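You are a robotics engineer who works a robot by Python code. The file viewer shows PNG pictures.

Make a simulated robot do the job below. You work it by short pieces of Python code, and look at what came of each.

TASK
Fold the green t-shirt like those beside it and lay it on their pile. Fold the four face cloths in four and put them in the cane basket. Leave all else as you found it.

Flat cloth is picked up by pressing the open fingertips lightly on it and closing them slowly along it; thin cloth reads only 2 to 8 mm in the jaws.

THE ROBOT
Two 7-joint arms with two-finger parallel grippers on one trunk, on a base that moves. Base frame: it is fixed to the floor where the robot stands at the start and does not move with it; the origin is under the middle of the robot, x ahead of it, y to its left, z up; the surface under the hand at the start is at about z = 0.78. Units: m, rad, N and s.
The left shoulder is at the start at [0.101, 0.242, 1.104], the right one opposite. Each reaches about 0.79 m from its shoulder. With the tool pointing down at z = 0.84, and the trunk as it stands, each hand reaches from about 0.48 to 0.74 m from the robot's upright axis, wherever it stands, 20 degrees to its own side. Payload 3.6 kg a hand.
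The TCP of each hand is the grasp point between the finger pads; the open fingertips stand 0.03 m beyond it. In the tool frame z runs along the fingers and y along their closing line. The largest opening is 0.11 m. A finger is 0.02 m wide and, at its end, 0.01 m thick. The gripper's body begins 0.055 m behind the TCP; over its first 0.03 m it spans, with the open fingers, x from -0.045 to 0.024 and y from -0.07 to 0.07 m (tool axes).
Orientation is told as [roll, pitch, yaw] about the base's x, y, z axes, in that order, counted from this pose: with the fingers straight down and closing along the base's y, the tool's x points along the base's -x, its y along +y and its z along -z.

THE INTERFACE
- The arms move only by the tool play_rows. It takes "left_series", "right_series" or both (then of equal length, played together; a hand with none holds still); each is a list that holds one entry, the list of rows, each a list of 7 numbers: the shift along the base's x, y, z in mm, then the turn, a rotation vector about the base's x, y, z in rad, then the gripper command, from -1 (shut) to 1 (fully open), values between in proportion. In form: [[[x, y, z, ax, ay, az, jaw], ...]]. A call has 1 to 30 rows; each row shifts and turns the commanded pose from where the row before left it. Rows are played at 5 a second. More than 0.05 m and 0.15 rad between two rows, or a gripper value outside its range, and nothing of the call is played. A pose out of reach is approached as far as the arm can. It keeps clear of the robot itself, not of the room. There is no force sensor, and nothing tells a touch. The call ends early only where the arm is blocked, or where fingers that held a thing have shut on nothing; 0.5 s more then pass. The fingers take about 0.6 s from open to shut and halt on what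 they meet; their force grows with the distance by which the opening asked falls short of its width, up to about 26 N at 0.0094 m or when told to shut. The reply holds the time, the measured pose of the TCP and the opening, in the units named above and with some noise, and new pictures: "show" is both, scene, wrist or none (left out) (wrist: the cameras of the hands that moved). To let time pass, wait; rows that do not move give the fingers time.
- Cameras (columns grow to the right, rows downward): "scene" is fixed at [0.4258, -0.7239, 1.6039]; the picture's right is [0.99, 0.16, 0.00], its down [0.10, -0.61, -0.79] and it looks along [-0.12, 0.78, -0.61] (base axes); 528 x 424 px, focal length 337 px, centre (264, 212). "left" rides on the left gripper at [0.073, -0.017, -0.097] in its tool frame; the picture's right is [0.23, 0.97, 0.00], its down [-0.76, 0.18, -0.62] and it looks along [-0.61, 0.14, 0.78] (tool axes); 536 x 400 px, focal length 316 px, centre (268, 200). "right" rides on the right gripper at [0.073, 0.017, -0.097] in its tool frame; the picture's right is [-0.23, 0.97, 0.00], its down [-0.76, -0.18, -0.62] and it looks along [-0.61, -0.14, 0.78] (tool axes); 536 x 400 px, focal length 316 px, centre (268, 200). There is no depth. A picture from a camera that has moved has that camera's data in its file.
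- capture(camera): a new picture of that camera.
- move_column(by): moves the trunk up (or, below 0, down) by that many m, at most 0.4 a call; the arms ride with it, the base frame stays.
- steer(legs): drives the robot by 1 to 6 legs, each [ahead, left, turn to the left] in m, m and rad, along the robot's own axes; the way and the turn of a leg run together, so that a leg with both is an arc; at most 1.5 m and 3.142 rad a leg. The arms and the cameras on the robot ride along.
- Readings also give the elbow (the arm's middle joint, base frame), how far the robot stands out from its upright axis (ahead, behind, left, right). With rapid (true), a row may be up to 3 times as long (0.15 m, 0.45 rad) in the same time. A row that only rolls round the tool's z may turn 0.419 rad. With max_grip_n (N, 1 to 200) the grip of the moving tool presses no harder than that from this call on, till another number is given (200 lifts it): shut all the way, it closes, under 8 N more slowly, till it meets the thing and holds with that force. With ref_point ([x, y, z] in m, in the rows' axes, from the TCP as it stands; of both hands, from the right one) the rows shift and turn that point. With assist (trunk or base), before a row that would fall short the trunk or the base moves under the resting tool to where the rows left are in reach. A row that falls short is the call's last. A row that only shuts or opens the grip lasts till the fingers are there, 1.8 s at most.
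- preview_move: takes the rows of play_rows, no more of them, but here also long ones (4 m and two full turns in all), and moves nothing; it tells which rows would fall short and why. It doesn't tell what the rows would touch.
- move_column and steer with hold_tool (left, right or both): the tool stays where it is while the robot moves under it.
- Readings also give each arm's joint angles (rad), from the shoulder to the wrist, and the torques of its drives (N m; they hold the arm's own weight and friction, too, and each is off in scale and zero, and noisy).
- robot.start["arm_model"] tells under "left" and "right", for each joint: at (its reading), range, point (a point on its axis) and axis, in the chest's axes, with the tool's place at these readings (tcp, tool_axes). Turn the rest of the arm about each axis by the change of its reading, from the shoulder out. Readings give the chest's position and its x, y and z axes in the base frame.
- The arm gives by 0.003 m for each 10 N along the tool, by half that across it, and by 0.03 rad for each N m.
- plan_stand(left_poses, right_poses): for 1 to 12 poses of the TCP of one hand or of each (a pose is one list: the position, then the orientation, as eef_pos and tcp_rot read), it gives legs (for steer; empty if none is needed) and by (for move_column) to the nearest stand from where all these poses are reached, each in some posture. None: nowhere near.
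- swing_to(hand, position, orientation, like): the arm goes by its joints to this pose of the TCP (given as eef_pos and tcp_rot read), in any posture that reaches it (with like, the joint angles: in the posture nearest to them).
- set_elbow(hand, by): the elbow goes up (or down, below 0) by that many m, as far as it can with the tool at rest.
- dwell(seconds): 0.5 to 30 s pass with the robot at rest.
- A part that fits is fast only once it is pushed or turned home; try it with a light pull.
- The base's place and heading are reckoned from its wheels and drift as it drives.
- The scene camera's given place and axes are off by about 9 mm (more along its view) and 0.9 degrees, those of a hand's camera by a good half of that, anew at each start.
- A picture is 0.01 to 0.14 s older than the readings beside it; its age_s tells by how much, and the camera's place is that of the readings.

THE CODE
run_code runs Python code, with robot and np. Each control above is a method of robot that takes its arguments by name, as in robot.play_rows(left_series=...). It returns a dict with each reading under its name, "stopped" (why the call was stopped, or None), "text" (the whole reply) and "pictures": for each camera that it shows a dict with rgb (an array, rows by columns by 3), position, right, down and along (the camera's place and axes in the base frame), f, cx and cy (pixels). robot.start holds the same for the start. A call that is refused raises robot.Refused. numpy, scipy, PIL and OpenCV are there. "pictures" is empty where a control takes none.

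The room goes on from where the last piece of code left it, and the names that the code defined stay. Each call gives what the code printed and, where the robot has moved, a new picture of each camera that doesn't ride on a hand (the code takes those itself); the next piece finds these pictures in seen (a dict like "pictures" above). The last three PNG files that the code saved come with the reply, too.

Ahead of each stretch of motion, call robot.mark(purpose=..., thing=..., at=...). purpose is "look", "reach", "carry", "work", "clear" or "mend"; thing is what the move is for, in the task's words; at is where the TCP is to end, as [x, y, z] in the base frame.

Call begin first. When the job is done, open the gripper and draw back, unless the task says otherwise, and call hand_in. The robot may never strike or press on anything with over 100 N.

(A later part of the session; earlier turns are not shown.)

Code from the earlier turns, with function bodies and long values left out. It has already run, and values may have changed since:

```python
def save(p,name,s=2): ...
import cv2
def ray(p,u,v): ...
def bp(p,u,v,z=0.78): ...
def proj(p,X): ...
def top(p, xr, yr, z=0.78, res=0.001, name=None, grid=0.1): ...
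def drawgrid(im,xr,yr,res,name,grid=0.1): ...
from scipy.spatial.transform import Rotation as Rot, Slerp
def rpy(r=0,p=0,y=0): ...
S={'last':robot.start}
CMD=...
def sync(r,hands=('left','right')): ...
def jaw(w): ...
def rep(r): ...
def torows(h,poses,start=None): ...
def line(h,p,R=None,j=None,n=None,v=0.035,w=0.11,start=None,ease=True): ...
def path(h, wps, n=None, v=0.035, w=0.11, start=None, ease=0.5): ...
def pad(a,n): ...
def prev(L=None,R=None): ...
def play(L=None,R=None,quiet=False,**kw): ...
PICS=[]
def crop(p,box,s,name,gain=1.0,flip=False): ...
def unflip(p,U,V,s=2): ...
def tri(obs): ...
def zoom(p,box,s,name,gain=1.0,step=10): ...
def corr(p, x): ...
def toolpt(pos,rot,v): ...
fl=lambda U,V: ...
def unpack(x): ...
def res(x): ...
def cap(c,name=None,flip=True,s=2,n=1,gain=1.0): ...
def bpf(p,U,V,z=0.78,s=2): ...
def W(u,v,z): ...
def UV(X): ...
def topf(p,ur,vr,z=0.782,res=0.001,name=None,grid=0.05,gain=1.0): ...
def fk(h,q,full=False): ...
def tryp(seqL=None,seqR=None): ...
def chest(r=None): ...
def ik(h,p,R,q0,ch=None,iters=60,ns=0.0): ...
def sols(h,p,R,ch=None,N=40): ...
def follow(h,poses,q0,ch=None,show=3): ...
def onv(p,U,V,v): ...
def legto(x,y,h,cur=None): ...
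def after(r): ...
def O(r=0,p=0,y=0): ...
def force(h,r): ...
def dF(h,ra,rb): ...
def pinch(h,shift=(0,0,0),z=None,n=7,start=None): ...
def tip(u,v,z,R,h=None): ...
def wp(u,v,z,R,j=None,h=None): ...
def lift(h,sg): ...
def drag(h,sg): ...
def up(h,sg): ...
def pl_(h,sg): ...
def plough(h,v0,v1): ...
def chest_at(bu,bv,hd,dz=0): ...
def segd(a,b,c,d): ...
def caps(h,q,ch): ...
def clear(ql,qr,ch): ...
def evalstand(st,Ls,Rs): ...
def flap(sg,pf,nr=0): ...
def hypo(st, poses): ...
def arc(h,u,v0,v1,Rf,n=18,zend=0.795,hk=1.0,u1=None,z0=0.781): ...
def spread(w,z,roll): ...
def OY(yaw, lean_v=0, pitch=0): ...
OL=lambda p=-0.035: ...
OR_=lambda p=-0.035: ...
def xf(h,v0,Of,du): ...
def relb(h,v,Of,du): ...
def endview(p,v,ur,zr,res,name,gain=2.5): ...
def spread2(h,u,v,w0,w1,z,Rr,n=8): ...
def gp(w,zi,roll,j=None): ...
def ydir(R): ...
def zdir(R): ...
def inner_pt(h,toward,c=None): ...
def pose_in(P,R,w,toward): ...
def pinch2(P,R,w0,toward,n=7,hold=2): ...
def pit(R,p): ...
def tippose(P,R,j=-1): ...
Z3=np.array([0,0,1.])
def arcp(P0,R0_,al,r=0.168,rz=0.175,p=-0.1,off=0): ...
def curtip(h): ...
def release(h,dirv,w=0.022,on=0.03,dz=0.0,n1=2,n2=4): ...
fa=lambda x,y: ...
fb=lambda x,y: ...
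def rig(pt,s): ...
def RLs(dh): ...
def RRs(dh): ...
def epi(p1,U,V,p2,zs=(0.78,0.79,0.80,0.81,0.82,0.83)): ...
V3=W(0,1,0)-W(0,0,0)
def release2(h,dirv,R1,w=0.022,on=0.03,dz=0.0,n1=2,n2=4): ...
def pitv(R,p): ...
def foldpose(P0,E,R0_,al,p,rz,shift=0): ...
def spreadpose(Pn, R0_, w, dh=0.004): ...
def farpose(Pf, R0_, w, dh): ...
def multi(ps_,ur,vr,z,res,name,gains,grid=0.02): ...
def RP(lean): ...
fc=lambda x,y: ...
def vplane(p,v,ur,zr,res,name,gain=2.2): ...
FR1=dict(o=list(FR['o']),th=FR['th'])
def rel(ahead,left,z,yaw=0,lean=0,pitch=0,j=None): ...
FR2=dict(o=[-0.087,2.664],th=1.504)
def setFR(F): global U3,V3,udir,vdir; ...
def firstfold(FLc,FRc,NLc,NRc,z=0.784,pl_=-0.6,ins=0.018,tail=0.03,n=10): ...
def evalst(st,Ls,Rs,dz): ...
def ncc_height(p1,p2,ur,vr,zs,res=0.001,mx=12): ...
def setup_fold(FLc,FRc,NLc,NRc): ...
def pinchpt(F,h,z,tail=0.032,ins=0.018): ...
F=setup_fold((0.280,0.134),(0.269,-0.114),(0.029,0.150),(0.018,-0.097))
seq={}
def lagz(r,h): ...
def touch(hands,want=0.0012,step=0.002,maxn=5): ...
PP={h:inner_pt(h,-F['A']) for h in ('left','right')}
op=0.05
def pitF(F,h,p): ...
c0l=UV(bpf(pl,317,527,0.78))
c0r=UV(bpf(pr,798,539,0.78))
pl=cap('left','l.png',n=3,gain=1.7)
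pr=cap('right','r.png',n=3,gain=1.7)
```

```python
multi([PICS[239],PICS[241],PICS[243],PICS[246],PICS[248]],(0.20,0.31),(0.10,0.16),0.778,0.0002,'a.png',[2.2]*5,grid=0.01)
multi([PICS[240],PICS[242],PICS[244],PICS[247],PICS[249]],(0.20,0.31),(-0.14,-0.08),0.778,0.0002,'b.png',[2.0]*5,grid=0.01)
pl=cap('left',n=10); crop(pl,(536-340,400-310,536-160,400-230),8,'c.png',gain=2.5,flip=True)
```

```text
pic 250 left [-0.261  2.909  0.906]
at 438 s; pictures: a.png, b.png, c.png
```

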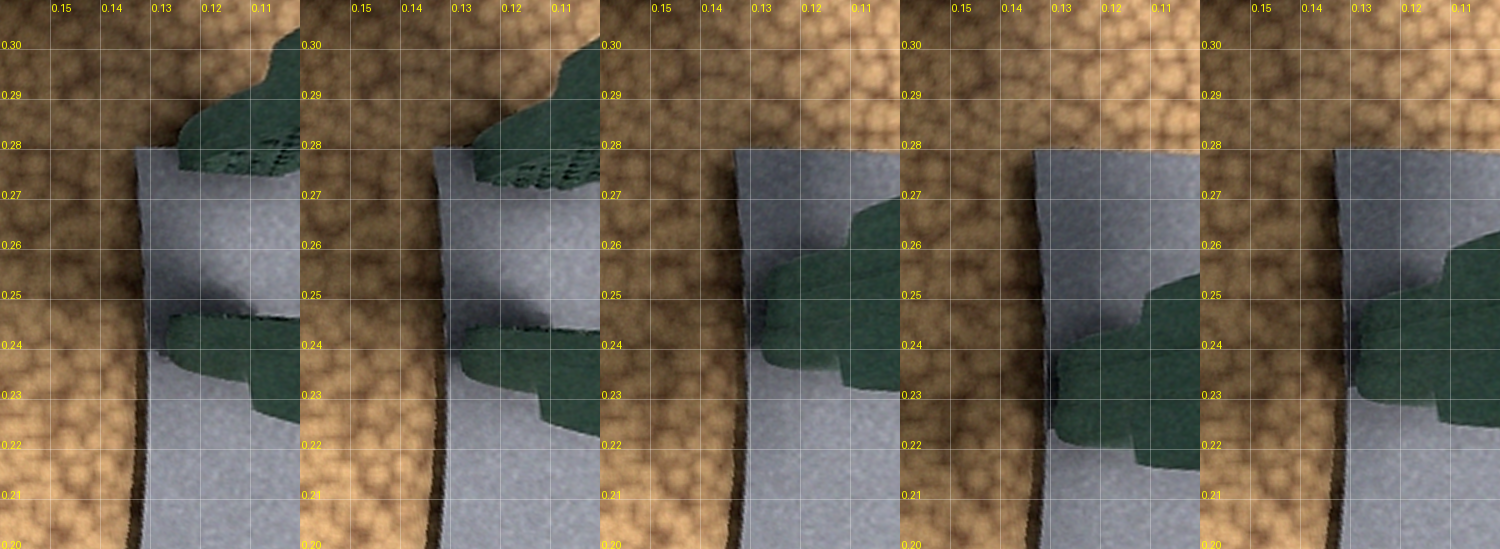

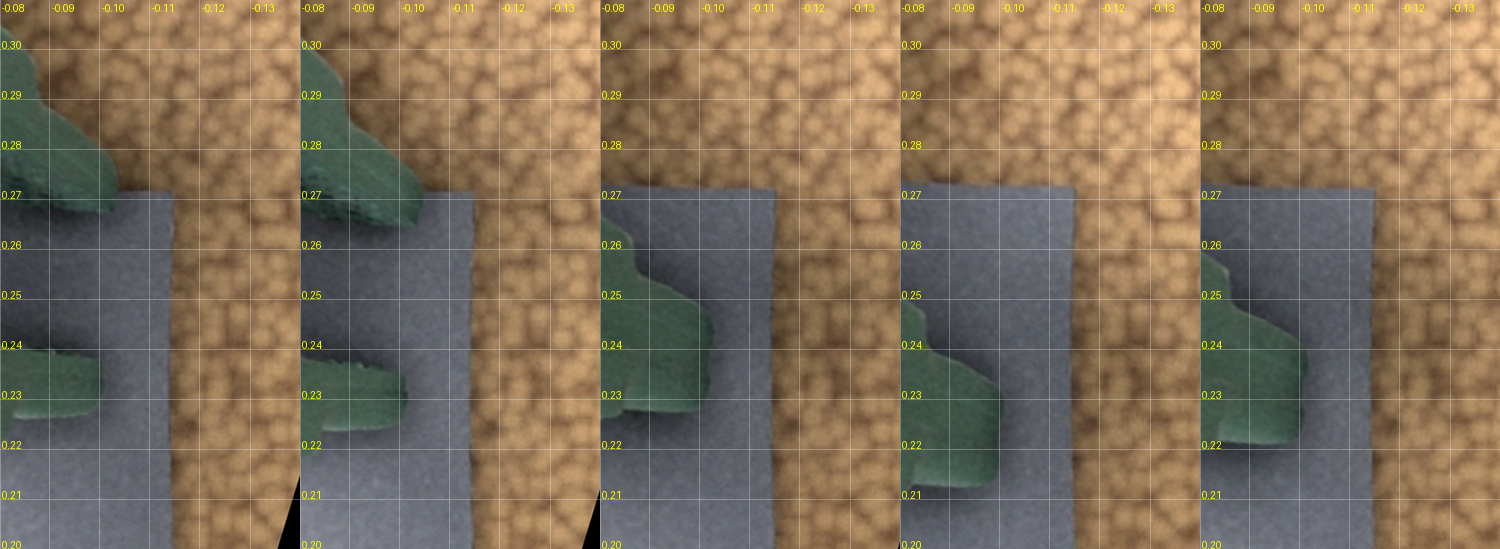

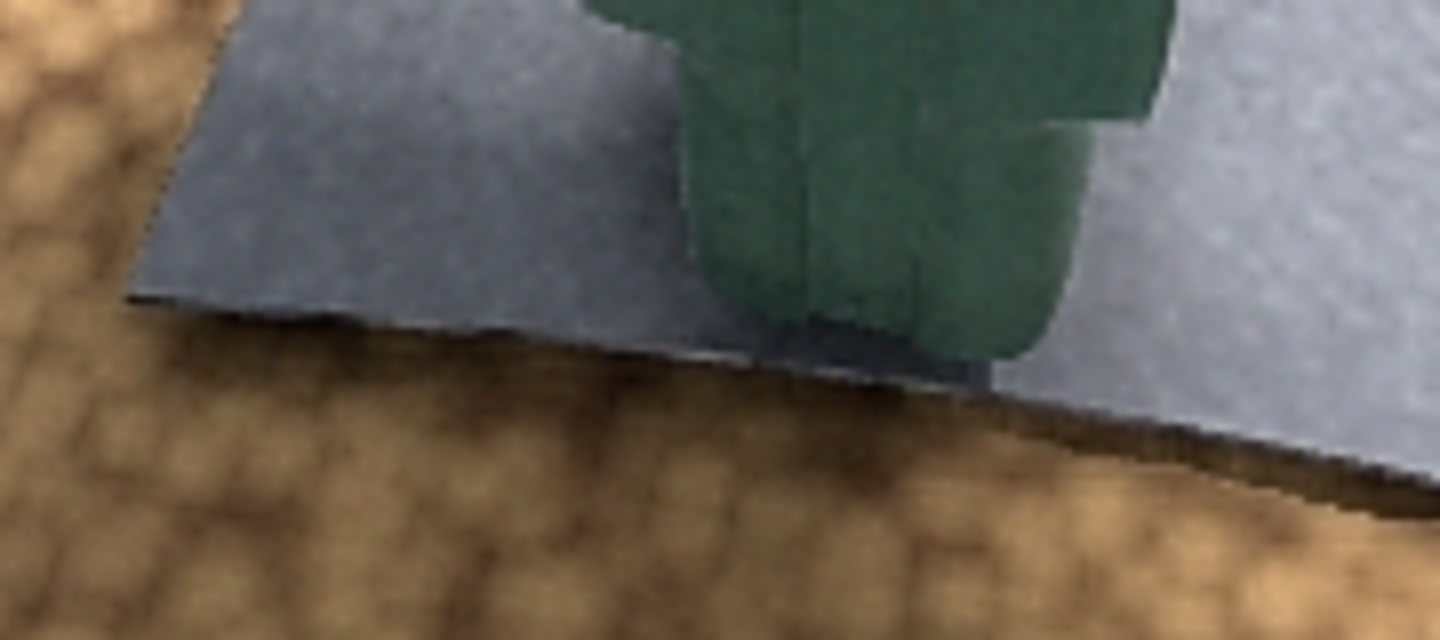

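```python
print(S['last']['text'])
print({h:(UV(curtip(h)).round(4),CMD[h]['j']) for h in CMD})
def ncc_sub(p1,p2,ur,vr,z,res=0.0004,mx=14,sig=4):
    a=cv2.cvtColor(topf(p1,ur,vr,z=z,res=res),cv2.COLOR_RGB2GRAY).astype(np.float32)
    b=cv2.cvtColor(topf(p2,(ur[0]-mx*res,ur[1]+mx*res+1e-9),(vr[0]-mx*res,vr[1]+mx*res+1e-9),z=z,res=res),cv2.COLOR_RGB2GRAY).astype(np.float32)
    a-=cv2.GaussianBlur(a,(0,0),sig*3); b-=cv2.GaussianBlur(b,(0,0),sig*3)
    m=cv2.matchTemplate(b,a,cv2.TM_CCOEFF_NORMED); iy,ix=np.unravel_index(m.argmax(),m.shape)
    def sub(f,i):
        if 0<i<len(f)-1: return i+0.5*(f[i-1]-f[i+1])/(f[i-1]-2*f[i]+f[i+1])
        return i
    return round(float(m.max()),2),round(-(sub(m[:,ix],iy)-mx)*res*1000,2),round(-(sub(m[iy,:],ix)-mx)*res*1000,2)
for z in (0.774,0.776,0.778,0.780):
    print(z,'L cork',ncc_sub(PICS[237],PICS[250],(0.285,0.305),(0.09,0.125),z),ncc_sub(PICS[237],PICS[250],(0.18,0.23),(0.145,0.165),z),
      'R cork',ncc_sub(PICS[238],PICS[249],(0.285,0.32),(-0.13,-0.09),z),ncc_sub(PICS[238],PICS[249],(0.19,0.24),(-0.145,-0.125),z))
```

```text
clock: 437.6
left_eef_pos: [-0.1898, 2.9111, 0.8068]
left_tcp_rot: [-0.024, -0.002, -0.134]
left_opening: 0.0
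left_joint angles: [1.335, 0.182, -1.508, 0.876, 1.778, -1.607, -0.428]
left_joint torques: [17.69, -0.7, 4.12, 0.84, -0.7, 0.44, -0.03]
left_elbow: [-0.369, 2.703, 1.074]
right_eef_pos: [0.0219, 2.8885, 0.8099]
right_tcp_rot: [0.021, 0.002, 3.009]
right_opening: 0.0
right_joint angles: [1.354, 0.197, -1.55, 0.925, 1.801, -1.593, -0.298]
right_joint torques: [19.21, 0.07, 5.28, 0.48, -0.35, 0.26, 0.02]
right_elbow: [0.1718, 2.6581, 1.0779]
left joints allow a turn about the tool's z of: [2.443, -3.491]
right joints allow a turn about the tool's z of: [3.316, -2.618]
trunk travel left (down, up): [-0.303, 0.46]
robot x, y, heading: [-0.1339, 2.3196, 1.482]
stands out: [0.65, 0.31, 0.34, 0.34]
chest position: [-0.1273, 2.3705, 1.1904]
chest axes: [[0.0836, 0.9861, -0.1435], [-0.9964, 0.0845, 0.0], [0.0121, 0.1429, 0.9897]]
{'left': (array([0.2419, 0.1185, 0.7753]), -1.0), 'right': (array([ 0.2333, -0.0936,  0.778 ]), -1.0)}
0.774 L cork (0.96, np.float64(-0.54), np.float64(-0.47)) (0.4, np.float64(-5.6), np.float64(5.6)) R cork (0.95, np.float64(2.93), np.float64(-1.12)) (0.86, np.float64(-6.0), np.float64(-5.7))
0.776 L cork (0.95, np.float64(-0.97), np.float64(0.02)) (0.4, np.float64(-5.6), np.float64(5.6)) R cork (0.95, np.float64(2.17), np.float64(-1.33)) (0.85, np.float64(-6.0), np.float64(-5.68))
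0.778 L cork (0.94, np.float64(-1.41), np.float64(0.5)) (0.39, np.float64(-5.6), np.float64(5.6)) R cork (0.96, np.float64(1.46), np.float64(-1.6)) (0.85, np.float64(-6.0), np.float64(-5.67))
0.78 L cork (0.94, np.float64(-1.86), np.float64(0.99)) (0.38, np.float64(-5.6), np.float64(5.6)) R cork (0.95, np.float64(0.73), np.float64(-1.82)) (0.85, np.float64(-6.0), np.float64(-5.65))
at 438 s; pictures: none, as the robot has not moved
```

```python
for h,zz in (('left',0.8068+0.0008),('right',0.8098+0.0015)):
    p=CMD[h]['p'].copy(); p[2]=zz
    s_=line(h,p,n=2); seq[h]=s_+line(h,p+F['A']*0.014,n=5,start=s_[-1])
robot.mark(purpose='mend',thing='grey face cloth',at=list(map(float,seq['right'][-1][0])))
r=play(seq['left'],seq['right'])
pl=cap('left',n=3); pr=cap('right',n=3)
multi([PICS[248],pl],(0.20,0.31),(0.08,0.16),0.778,0.0002,'a.png',[2.2]*5,grid=0.01)
multi([PICS[249],pr],(0.20,0.31),(-0.14,-0.06),0.778,0.0002,'b.png',[2.0]*5,grid=0.01)
```

```text
t=439.5 stopped: None
  left [-0.1876  2.9268  0.808 ] [-0.021 -0.003 -0.134] open 0.0 cmd-meas [ 0.5  0.9 -0.4] elbow [-0.3509, 2.704, 1.0759]
  right [0.0235 2.9043 0.8124] [0.019 0.    3.009] open 0.0 cmd-meas [ 0.4  0.7 -1.1] elbow [0.1571, 2.6621, 1.081]
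  base [-0.1339, 2.3196, 1.482] chest [-0.1271, 2.3719, 1.1904]
pic 251 left [-0.259  2.925  0.907]
pic 252 right [0.087 2.88  0.905]
at 439 s; pictures: scene, a.png, b.png
```

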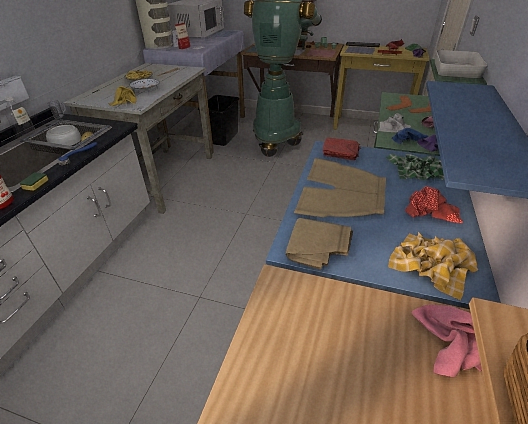

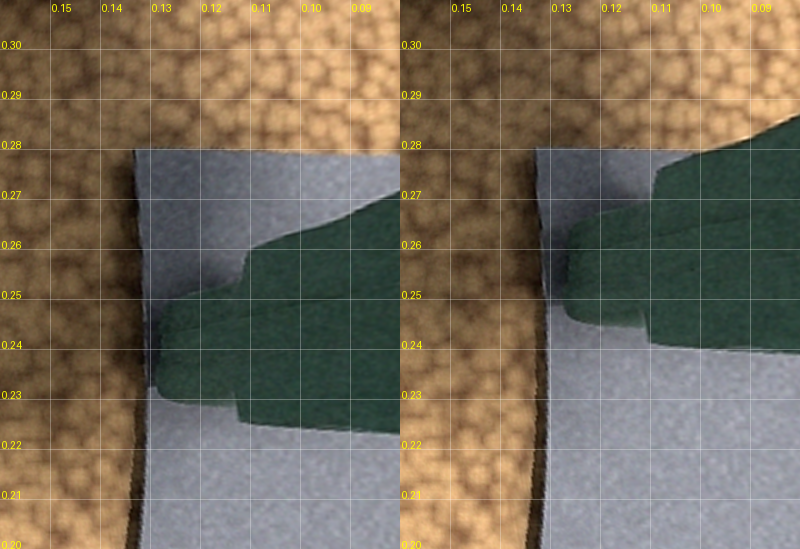

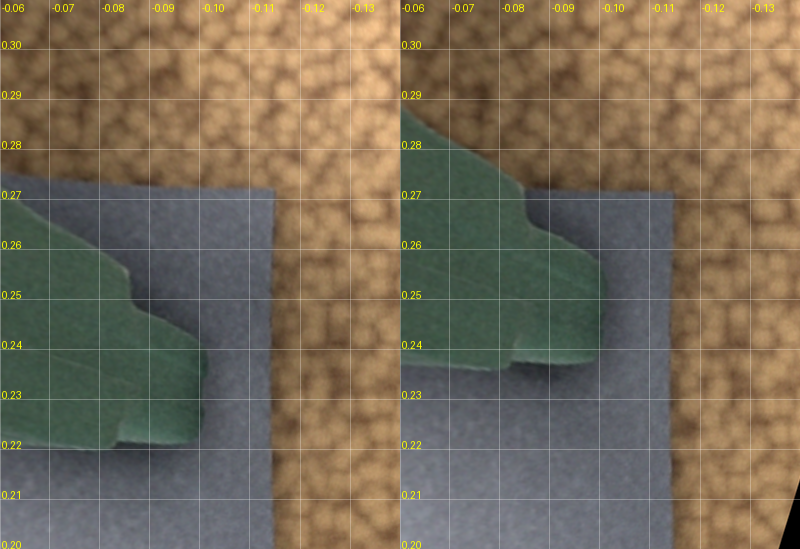

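```python
h='right'; R_=F['R'][h]
def probe(u,v,h='right',z=0.8078):
    p=W(u,v,z); s_=line(h,p+Z3*0.005,R_,n=2); s_+=line(h,p,R_,n=2,start=s_[-1])+[(p,R_,CMD[h]['j'])]
    r=play(None,s_,quiet=True); print((u,v),'meas',r[h+'_eef_pos'],r[h+'_tcp_rot'],'lag',round(lagz(r,h)*1000,2)); return r
robot.mark(purpose='look',thing='grey face cloth',at=list(map(float,W(0.295,-0.094,0.808))))
r=probe(0.25,-0.094); r=probe(0.293,-0.094)
pr=cap('right','r.png',n=4,gain=1.7)
```

```text
(0.25, -0.094) meas [0.0233, 2.9061, 0.8095] [0.004, 0.003, 3.009] lag 1.7
(0.293, -0.094) meas [0.026, 2.9383, 0.8117] [0.0, -0.002, 3.007] lag 3.9
pic 253 right [0.089 2.913 0.904]
at 442 s; pictures: scene, r.png
```

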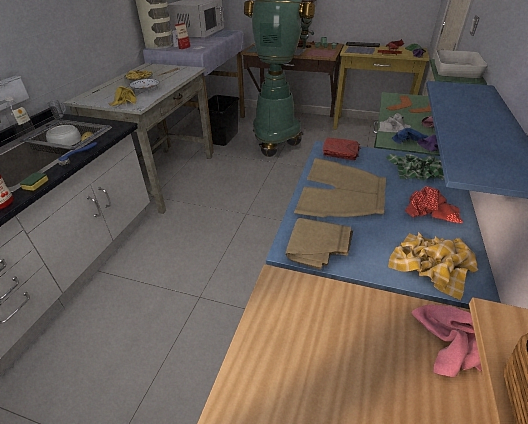

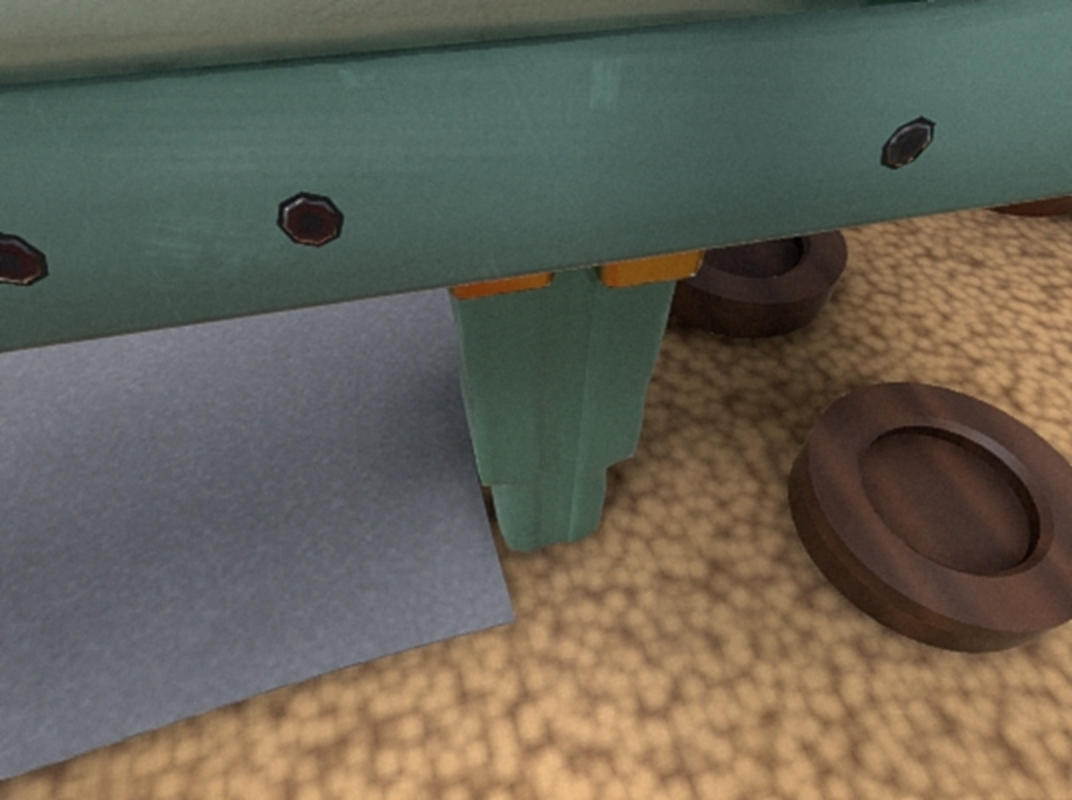

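```python
print(S['last']['text'][:300])
sync(S['last'],['right'])
r=probe(0.245,-0.135)
pr=cap('right','r0.png',n=3,gain=1.7)
r=play(None,line('right',W(0.245,-0.105,0.8078),R_,n=6)); 
pr=cap('right','r.png',n=3,gain=1.7)
multi([PICS[-2],pr],(0.18,0.31),(-0.17,-0.06),0.779,0.0002,'b.png',[2.0]*5,grid=0.01)
```

```text
clock: 441.6
left_eef_pos: [-0.1873, 2.9269, 0.8078]
left_tcp_rot: [-0.021, -0.002, -0.136]
left_opening: 0.0
left_joint angles: [1.344, 0.122, -1.487, 0.744, 1.778, -1.6, -0.508]
left_joint torques: [18.17, -0.25, 3.35, 2.22, -0.31, -0.01, 0.08]
left_elbow: [-0.3502, 2.7039, 1.076]
right_eef_pos: [
(0.245, -0.135) meas [0.063, 2.8994, 0.8096] [-0.005, 0.0, 3.007] lag 1.8
pic 254 right [0.126 2.874 0.902]
t=444.5 stopped: None
  left [-0.1875  2.9266  0.808 ] [-0.021 -0.002 -0.136] open 0.0 cmd-meas [ 0.4  1.1 -0.4] elbow [-0.3509, 2.704, 1.0761]
  right [0.0339 2.9013 0.8096] [-0.002  0.003  3.007] open 0.0 cmd-meas [ 0.2  0.1 -1.8] elbow [0.1719, 2.6569, 1.074]
  base [-0.1339, 2.3196, 1.482] chest [-0.127, 2.3718, 1.1899]
pic 255 right [0.096 2.876 0.902]
at 445 s; pictures: scene, r0.png, r.png, b.png
```

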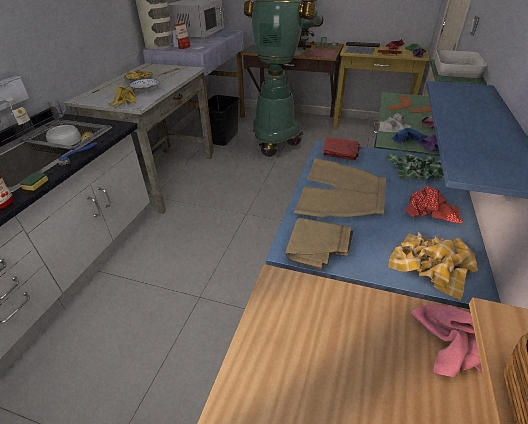

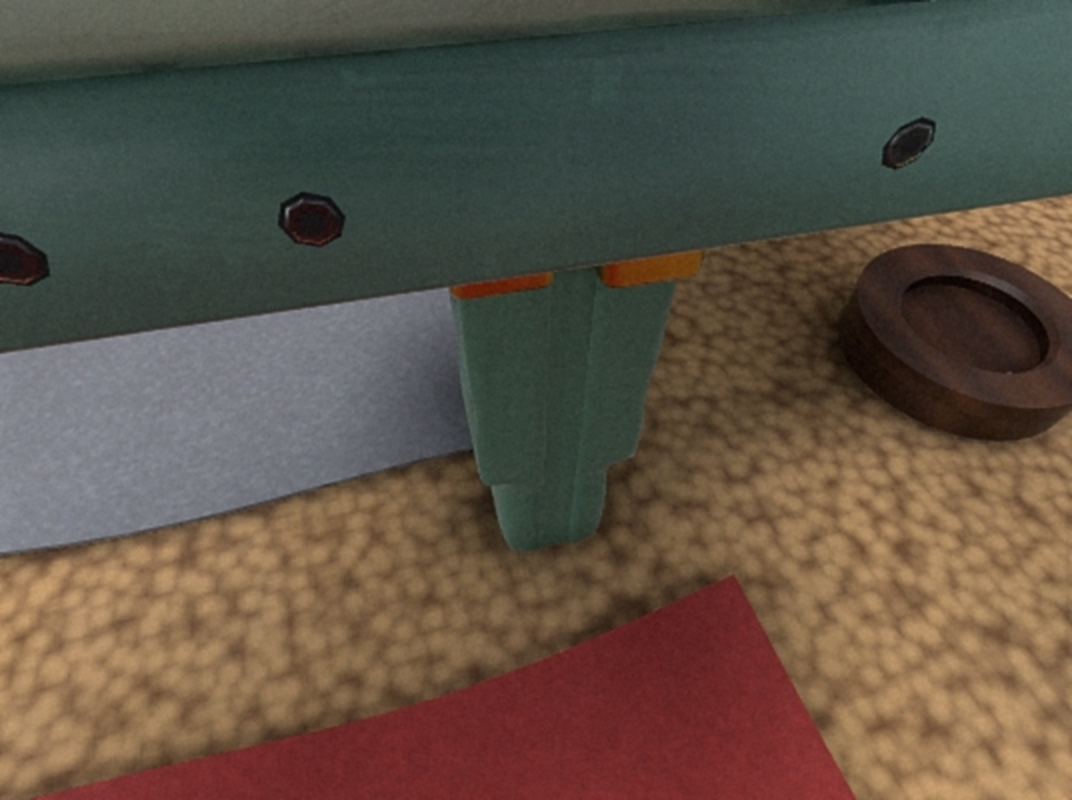

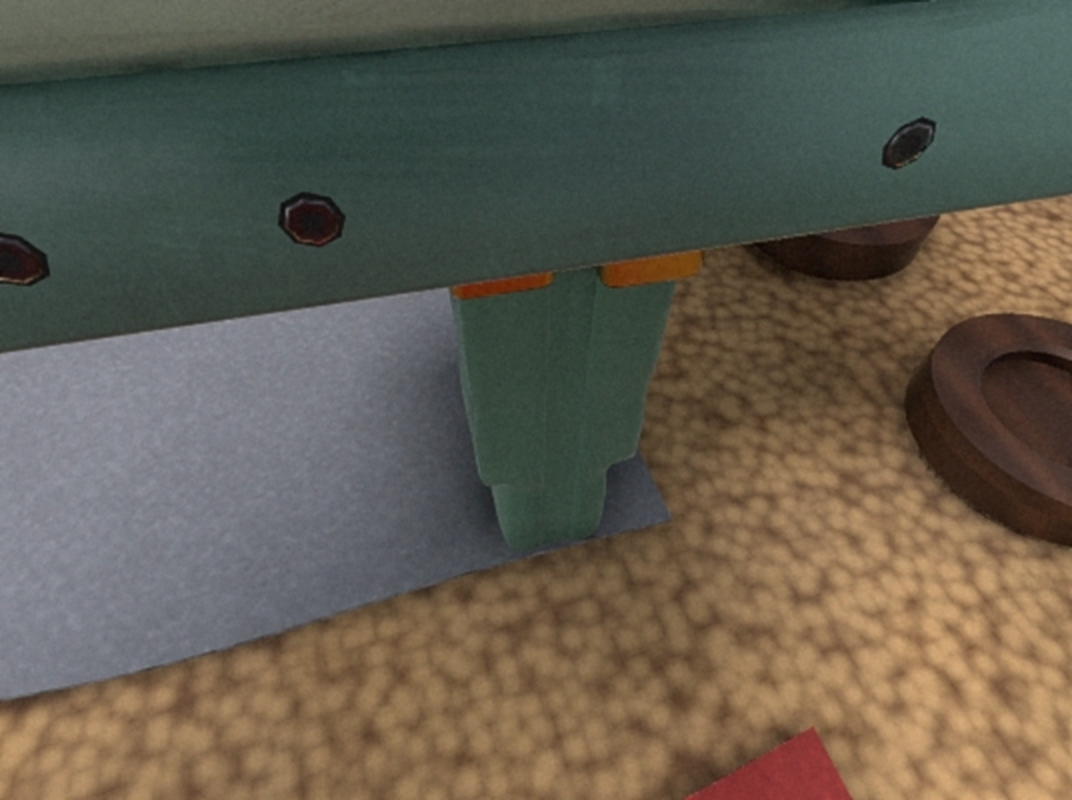

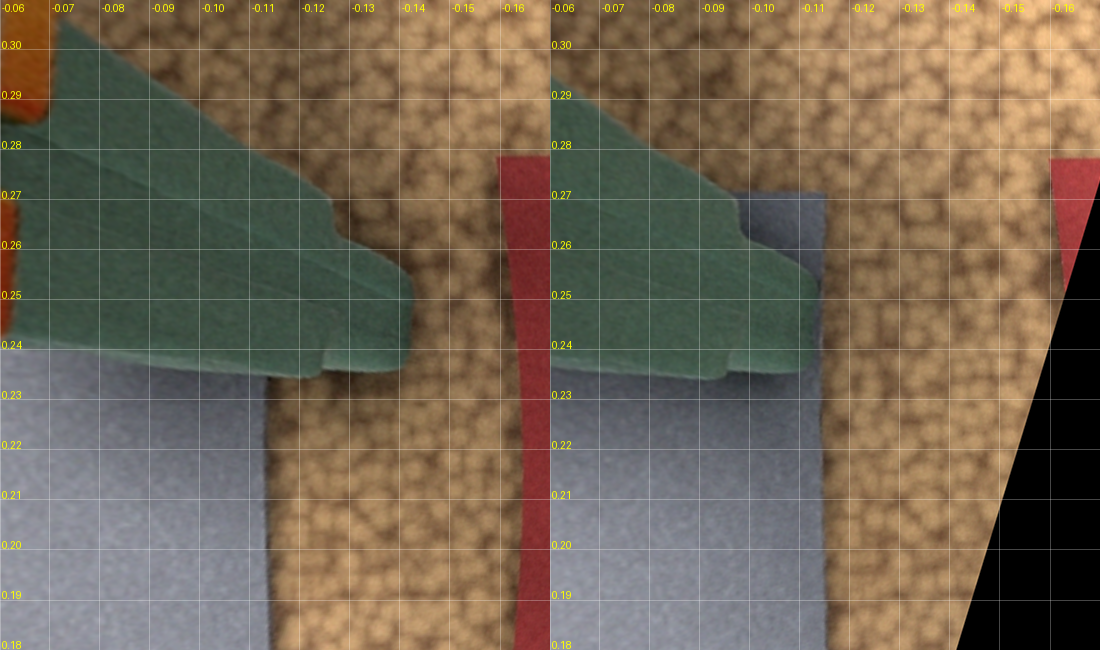

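```python
robot.mark(purpose='look',thing='red face cloth',at=list(map(float,W(0.235,-0.19,0.808))))
p=W(0.235,-0.195,0.8078)
s_=path('right',[(W(0.243,-0.115,0.82),R_,-1),(W(0.236,-0.188,0.82),R_,-1),(p+Z3*0.004,R_,-1)],n=5)+[(p,R_,-1)]*2
r=play(None,s_); pa=cap('right','r0.png',n=3,gain=1.7)
r=play(None,line('right',p+V3*0.012,R_,n=4))
pr=cap('right','r.png',n=3,gain=1.7)
multi([pa,pr],(0.18,0.31),(-0.23,-0.12),0.779,0.0002,'b.png',[2.0]*5,grid=0.01)
```

```text
t=446.0 stopped: None
  left [-0.1876  2.9264  0.8083] [-0.02  -0.002 -0.136] open 0.0 cmd-meas [ 0.5  1.3 -0.7] elbow [-0.3509, 2.704, 1.0761]
  right [0.1234 2.8851 0.8097] [-0.003  0.002  3.009] open 0.0 cmd-meas [-0.1  0.4 -1.9] elbow [0.245, 2.632, 1.0732]
  base [-0.1339, 2.3196, 1.481] chest [-0.1272, 2.3714, 1.19]
pic 256 right [0.186 2.86  0.902]
t=447.1 stopped: None
  left [-0.1873  2.9264  0.8082] [-0.02  -0.002 -0.136] open 0.0 cmd-meas [ 0.2  1.3 -0.6] elbow [-0.3509, 2.704, 1.0761]
  right [0.1129 2.886  0.8097] [-0.004  0.007  3.011] open 0.0 cmd-meas [-1.6  0.3 -1.9] elbow [0.2379, 2.6351, 1.0721]
  base [-0.1338, 2.3196, 1.482] chest [-0.1268, 2.3715, 1.1899]
pic 257 right [0.175 2.861 0.903]
at 447 s; pictures: scene, r0.png, r.png, b.png
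```

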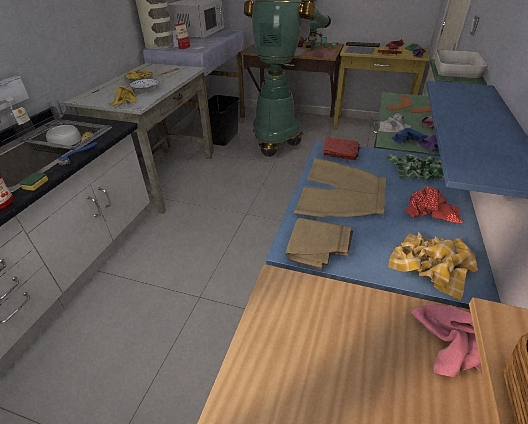

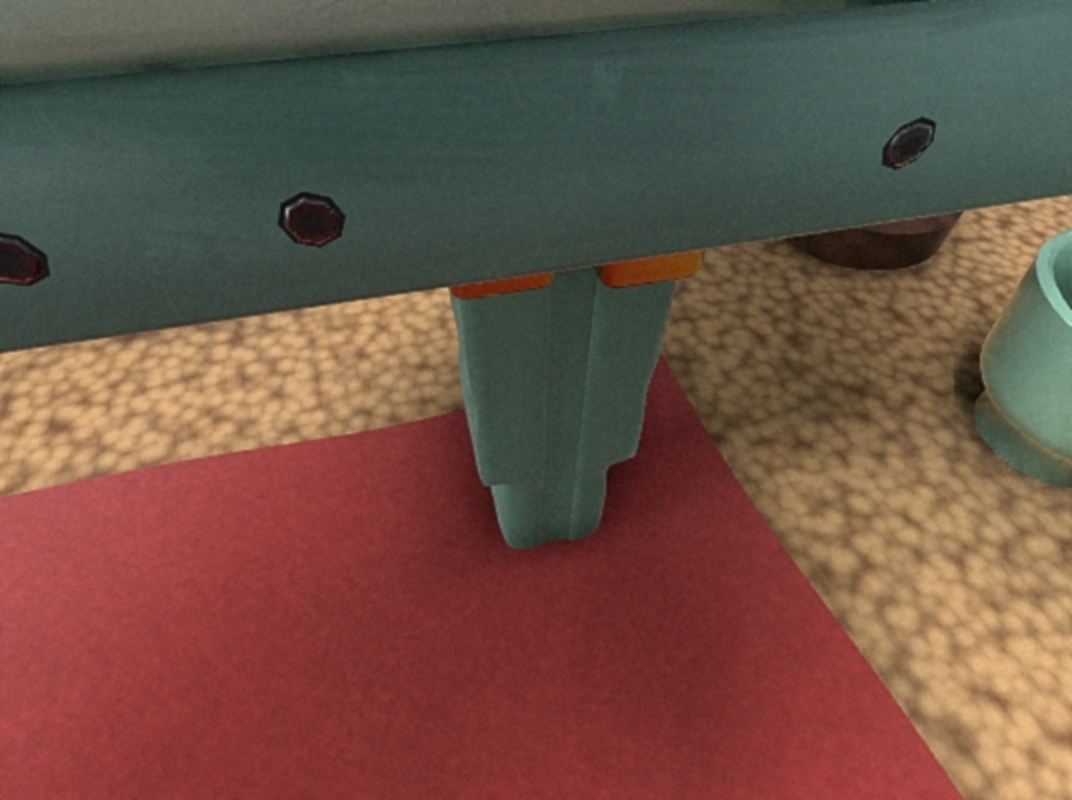

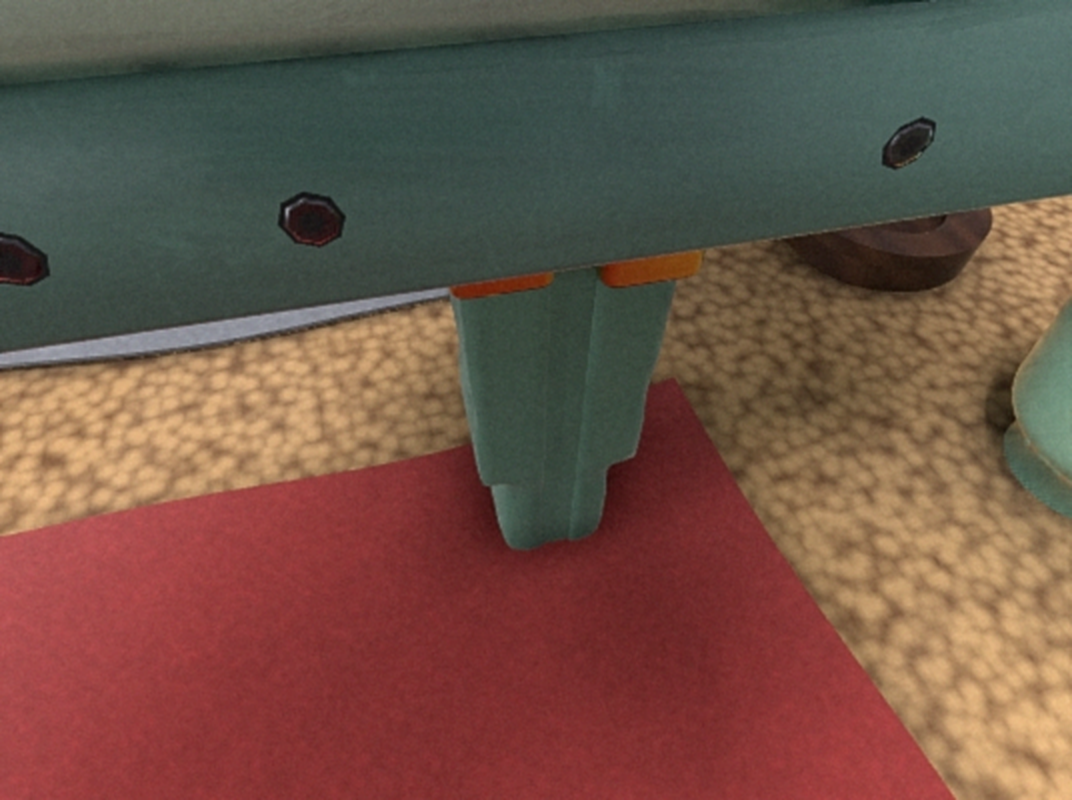

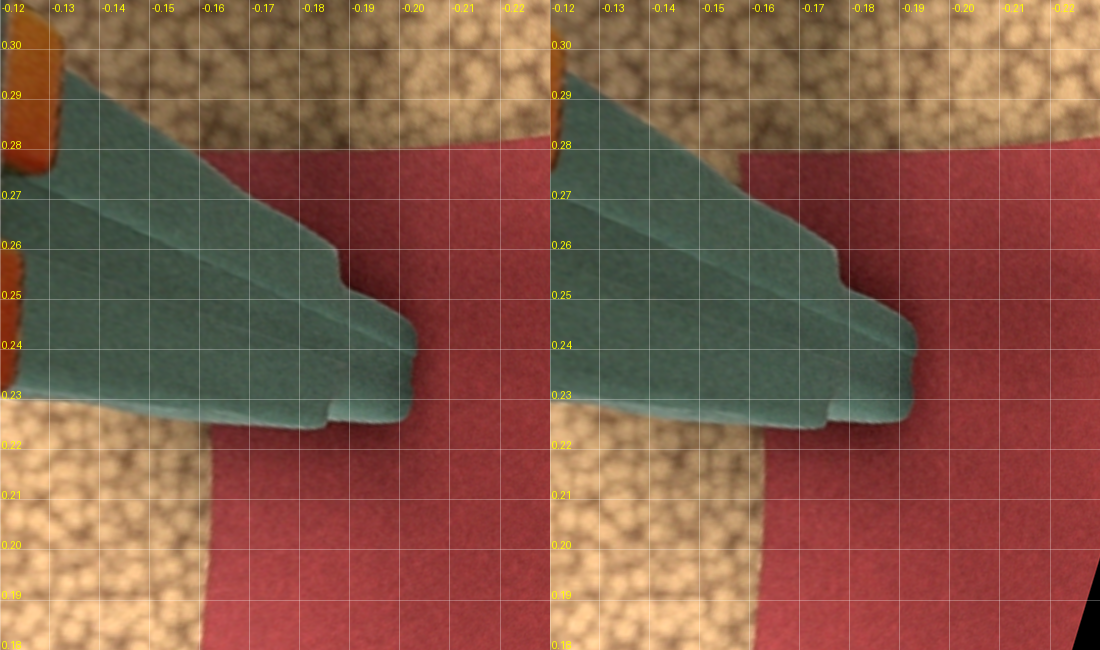

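```python
RLv=OY(-np.pi/2,-0.35,0)
L=path('left',[wp(0.245,0.125,0.82,CMD['left']['R'],jaw(0.03)),wp(0.15,0.19,0.87,RLv,1)],n=9)
Rr=F['R']['right']
R=path('right',[wp(0.23,-0.18,0.83,Rr,jaw(0.03)),wp(0.16,-0.03,0.86,Rr,jaw(0.08)),wp(0.15,0.0,0.80,Rr,jaw(0.08))],n=13)
R+=line('right',W(0.15,0.0,0.812),n=3,start=R[-1])
r=prev(L,R)
robot.mark(purpose='mend',thing='grey face cloth',at=list(map(float,R[-1][0])))
r=play(L,R)
r=play(None,line('right',W(0.15,0.0,0.8086),n=3))
pa=cap('left','l0.png',n=2,gain=1.7)
R=[(CMD['right']['p'],Rr,jaw(0.08*(1-i/16))) for i in range(1,17)]
r=play(None,R+[R[-1]])
pl=cap('left','l.png',n=3,gain=1.7); pr=cap('right','r.png',n=3,gain=1.7)
```

```text
every row is in reach
t=450.9 stopped: None
  left [-0.2767  2.8256  0.8987] [ 0.002 -0.352 -0.064] open 0.11 cmd-meas [-0.1  1.4 -0.5] elbow [-0.5601, 2.64, 1.0949]
  right [-0.0781  2.8131  0.8132] [0.003 0.002 3.011] open 0.0798 cmd-meas [ 1.1  0.6 -1.2] elbow [0.1573, 2.6571, 1.0678]
  base [-0.1339, 2.3196, 1.482] chest [-0.1273, 2.372, 1.1899]
t=452.3 stopped: None
  left [-0.2768  2.8256  0.8987] [ 0.002 -0.352 -0.064] open 0.11 cmd-meas [-0.   1.4 -0.5] elbow [-0.5601, 2.64, 1.0949]
  right [-0.0772  2.8133  0.8103] [0.003 0.002 3.009] open 0.0798 cmd-meas [ 0.2  0.4 -1.7] elbow [0.1569, 2.657, 1.0661]
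  base [-0.1339, 2.3196, 1.482] chest [-0.1274, 2.3719, 1.1899]
pic 258 left [-0.378  2.818  0.967]
t=458.8 stopped: None
  left [-0.2768  2.8256  0.8987] [ 0.002 -0.352 -0.064] open 0.11 cmd-meas [-0.   1.4 -0.5] elbow [-0.5601, 2.64, 1.0949]
  right [-0.077   2.8133  0.81  ] [-0.005  0.001  3.006] open 0.0 cmd-meas [ 0.   0.4 -1.4] elbow [0.1579, 2.6561, 1.0658]
  base [-0.1339, 2.3196, 1.482] chest [-0.1274, 2.372, 1.1899]
pic 259 left [-0.378  2.818  0.967]
pic 260 right [-0.015  2.787  0.903]
at 459 s; pictures: scene, l0.png, l.png, r.png
```

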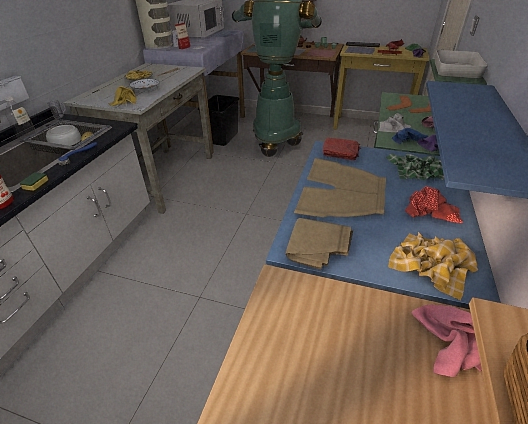

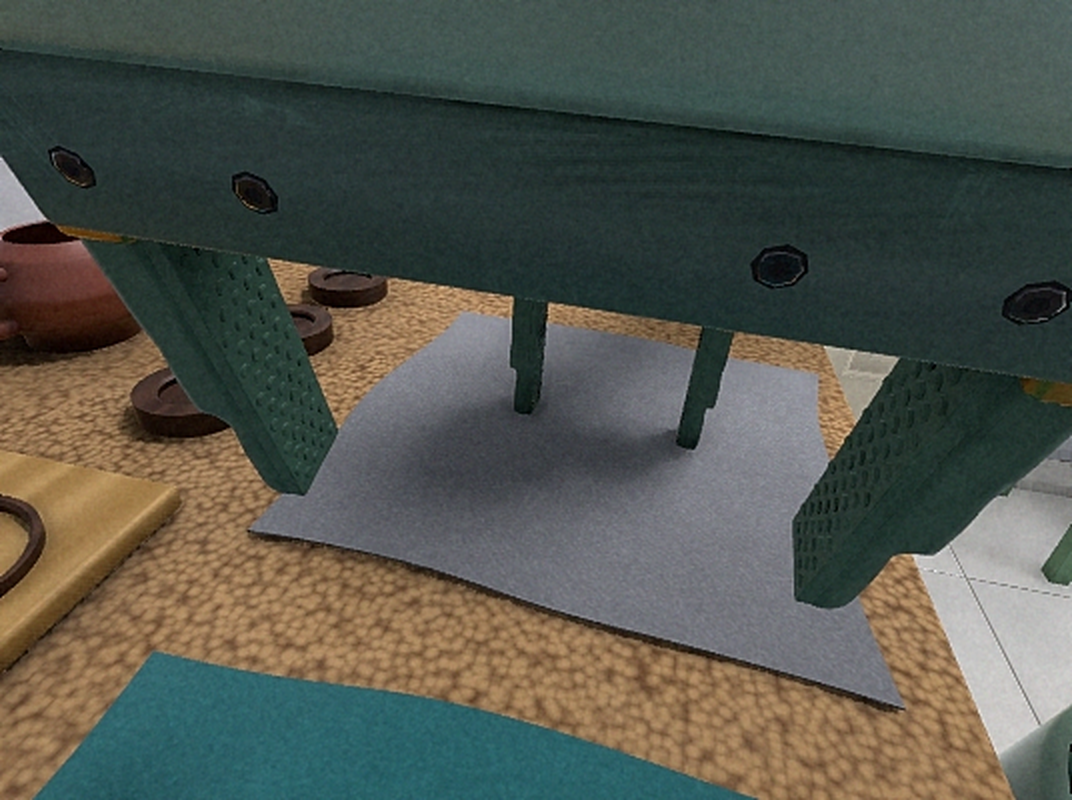

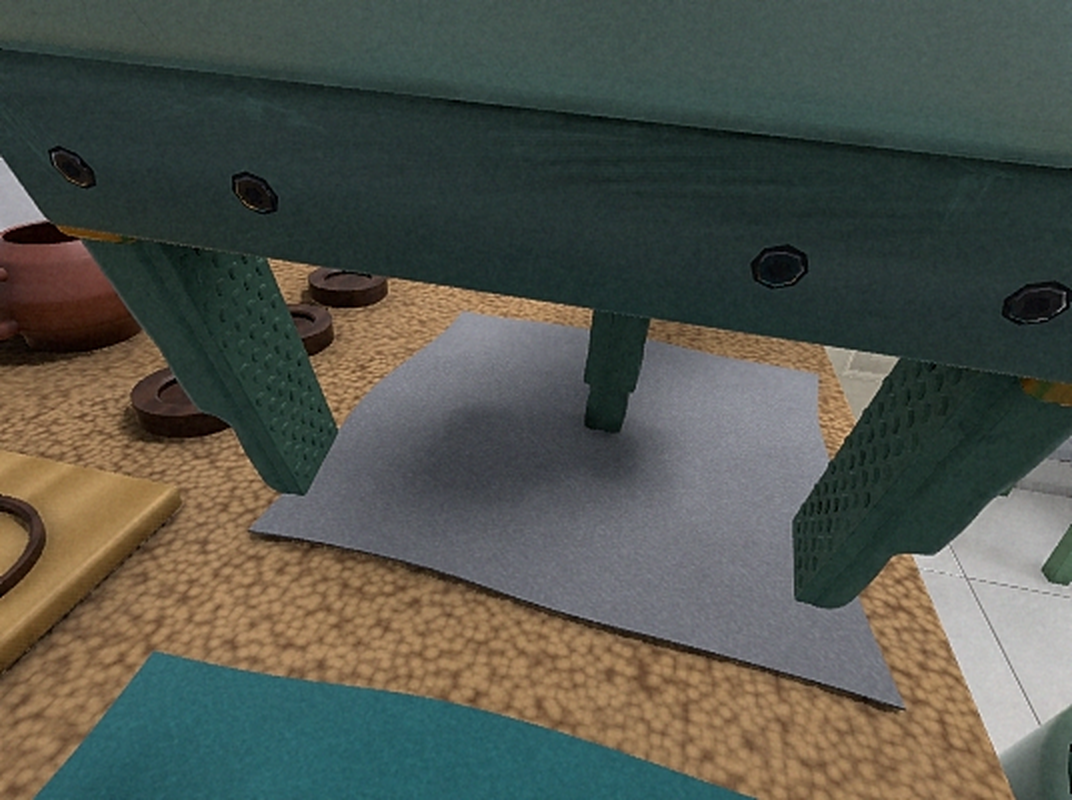

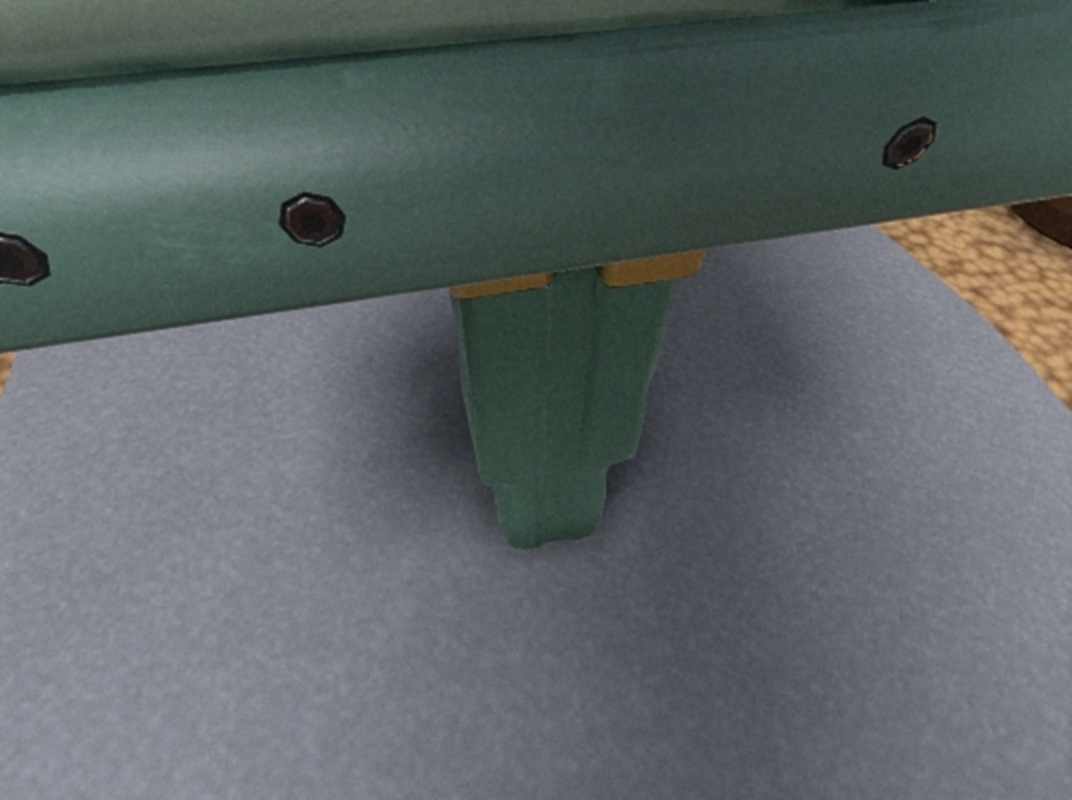

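```python
setFR(FR1)
for p in PICS[:40]:
    print(p.get('id'),p.get('cam'),UV(p['position']).round(2),np.round(p['along'],2))
setFR(FR2)
ps=cap('scene',n=12)
zoom(ps,(350,40,500,200),7,'a.png',gain=1.7)
zoom(ps,(360,140,528,400),4,'b.png',gain=1.5)
```

```text
0 None [-0.01 -0.23  1.3 ] [ 0.69 -0.4  -0.6 ]
1 None [-0.02 -0.21  1.46] [ 0.99 -0.12 -0.1 ]
2 right [-0.01 -0.17  1.12] [ 0.59 -0.22 -0.78]
3 left [-0.05  0.14  1.02] [ 0.63  0.07 -0.78]
4 right [-0.05 -0.12  0.91] [ 0.59 -0.22 -0.78]
5 left [-0.06  0.12  0.92] [ 0.62  0.07 -0.78]
6 right [-0.05 -0.12  0.9 ] [ 0.59 -0.22 -0.78]
7 left [-0.06  0.12  0.91] [ 0.62  0.06 -0.78]
8 right [-0.05 -0.1   0.91] [ 0.59 -0.22 -0.78]
9 left [-0.06  0.1   0.91] [ 0.62  0.06 -0.78]
10 right [-0.11 -0.09  1.27] [ 0.96 -0.26 -0.05]
11 left [-0.11  0.12  1.27] [ 1.    0.02 -0.05]
12 scene [ 0.2  -0.42  1.6 ] [-0.14  0.77 -0.62]
13 scene [ 0.2  -0.42  1.6 ] [-0.14  0.77 -0.62]
14 right [ 0.31 -0.09  0.89] [ 0.89 -0.25 -0.39]
15 left [0.3  0.12 0.89] [ 0.92  0.03 -0.39]
16 scene [ 0.2  -0.42  1.6 ] [-0.14  0.77 -0.62]
17 right [ 0.08 -0.12  1.05] [ 0.59 -0.21 -0.78]
18 left [0.08 0.15 1.06] [ 0.63  0.06 -0.78]
19 scene [ 0.2  -0.42  1.6 ] [-0.14  0.77 -0.62]
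20 right [-0.02 -0.07  0.91] [ 0.59 -0.22 -0.77]
21 left [-0.03  0.1   0.91] [ 0.63  0.06 -0.78]
22 scene [ 0.2  -0.42  1.6 ] [-0.14  0.77 -0.62]
23 right [ 0.23 -0.07  0.96] [ 0.59 -0.22 -0.78]
24 left [0.23 0.1  0.97] [ 0.63  0.06 -0.78]
25 right [ 0.24 -0.06  0.91] [ 0.58 -0.21 -0.78]
26 left [0.23 0.1  0.91] [ 0.63  0.06 -0.78]
27 right [ 0.35 -0.07  0.9 ] [ 0.68 -0.23 -0.7 ]
28 left [0.34 0.11 0.9 ] [ 0.72  0.05 -0.69]
29 scene [ 0.2  -0.42  1.6 ] [-0.14  0.77 -0.62]
30 right [0.29 0.18 0.93] [ 0.82 -0.24 -0.52]
31 left [0.03 0.23 0.99] [ 0.62  0.07 -0.78]
32 scene [ 0.2  -0.42  1.6 ] [-0.14  0.77 -0.62]
33 right [0.31 0.18 0.88] [ 0.82 -0.25 -0.52]
34 right [0.31 0.16 0.88] [ 0.82 -0.25 -0.52]
35 left [0.04 0.21 0.91] [ 0.62  0.07 -0.78]
36 right [0.31 0.01 0.89] [ 0.85  0.14 -0.5 ]
37 left [ 0.03 -0.04  0.92] [ 0.63  0.07 -0.78]
38 scene [ 0.2  -0.42  1.6 ] [-0.14  0.77 -0.62]
39 right [ 0.27 -0.04  0.98] [ 0.74 -0.15 -0.65]
pic 261 scene [ 0.426 -0.719  1.598]
at 459 s; pictures: a.png, b.png
```

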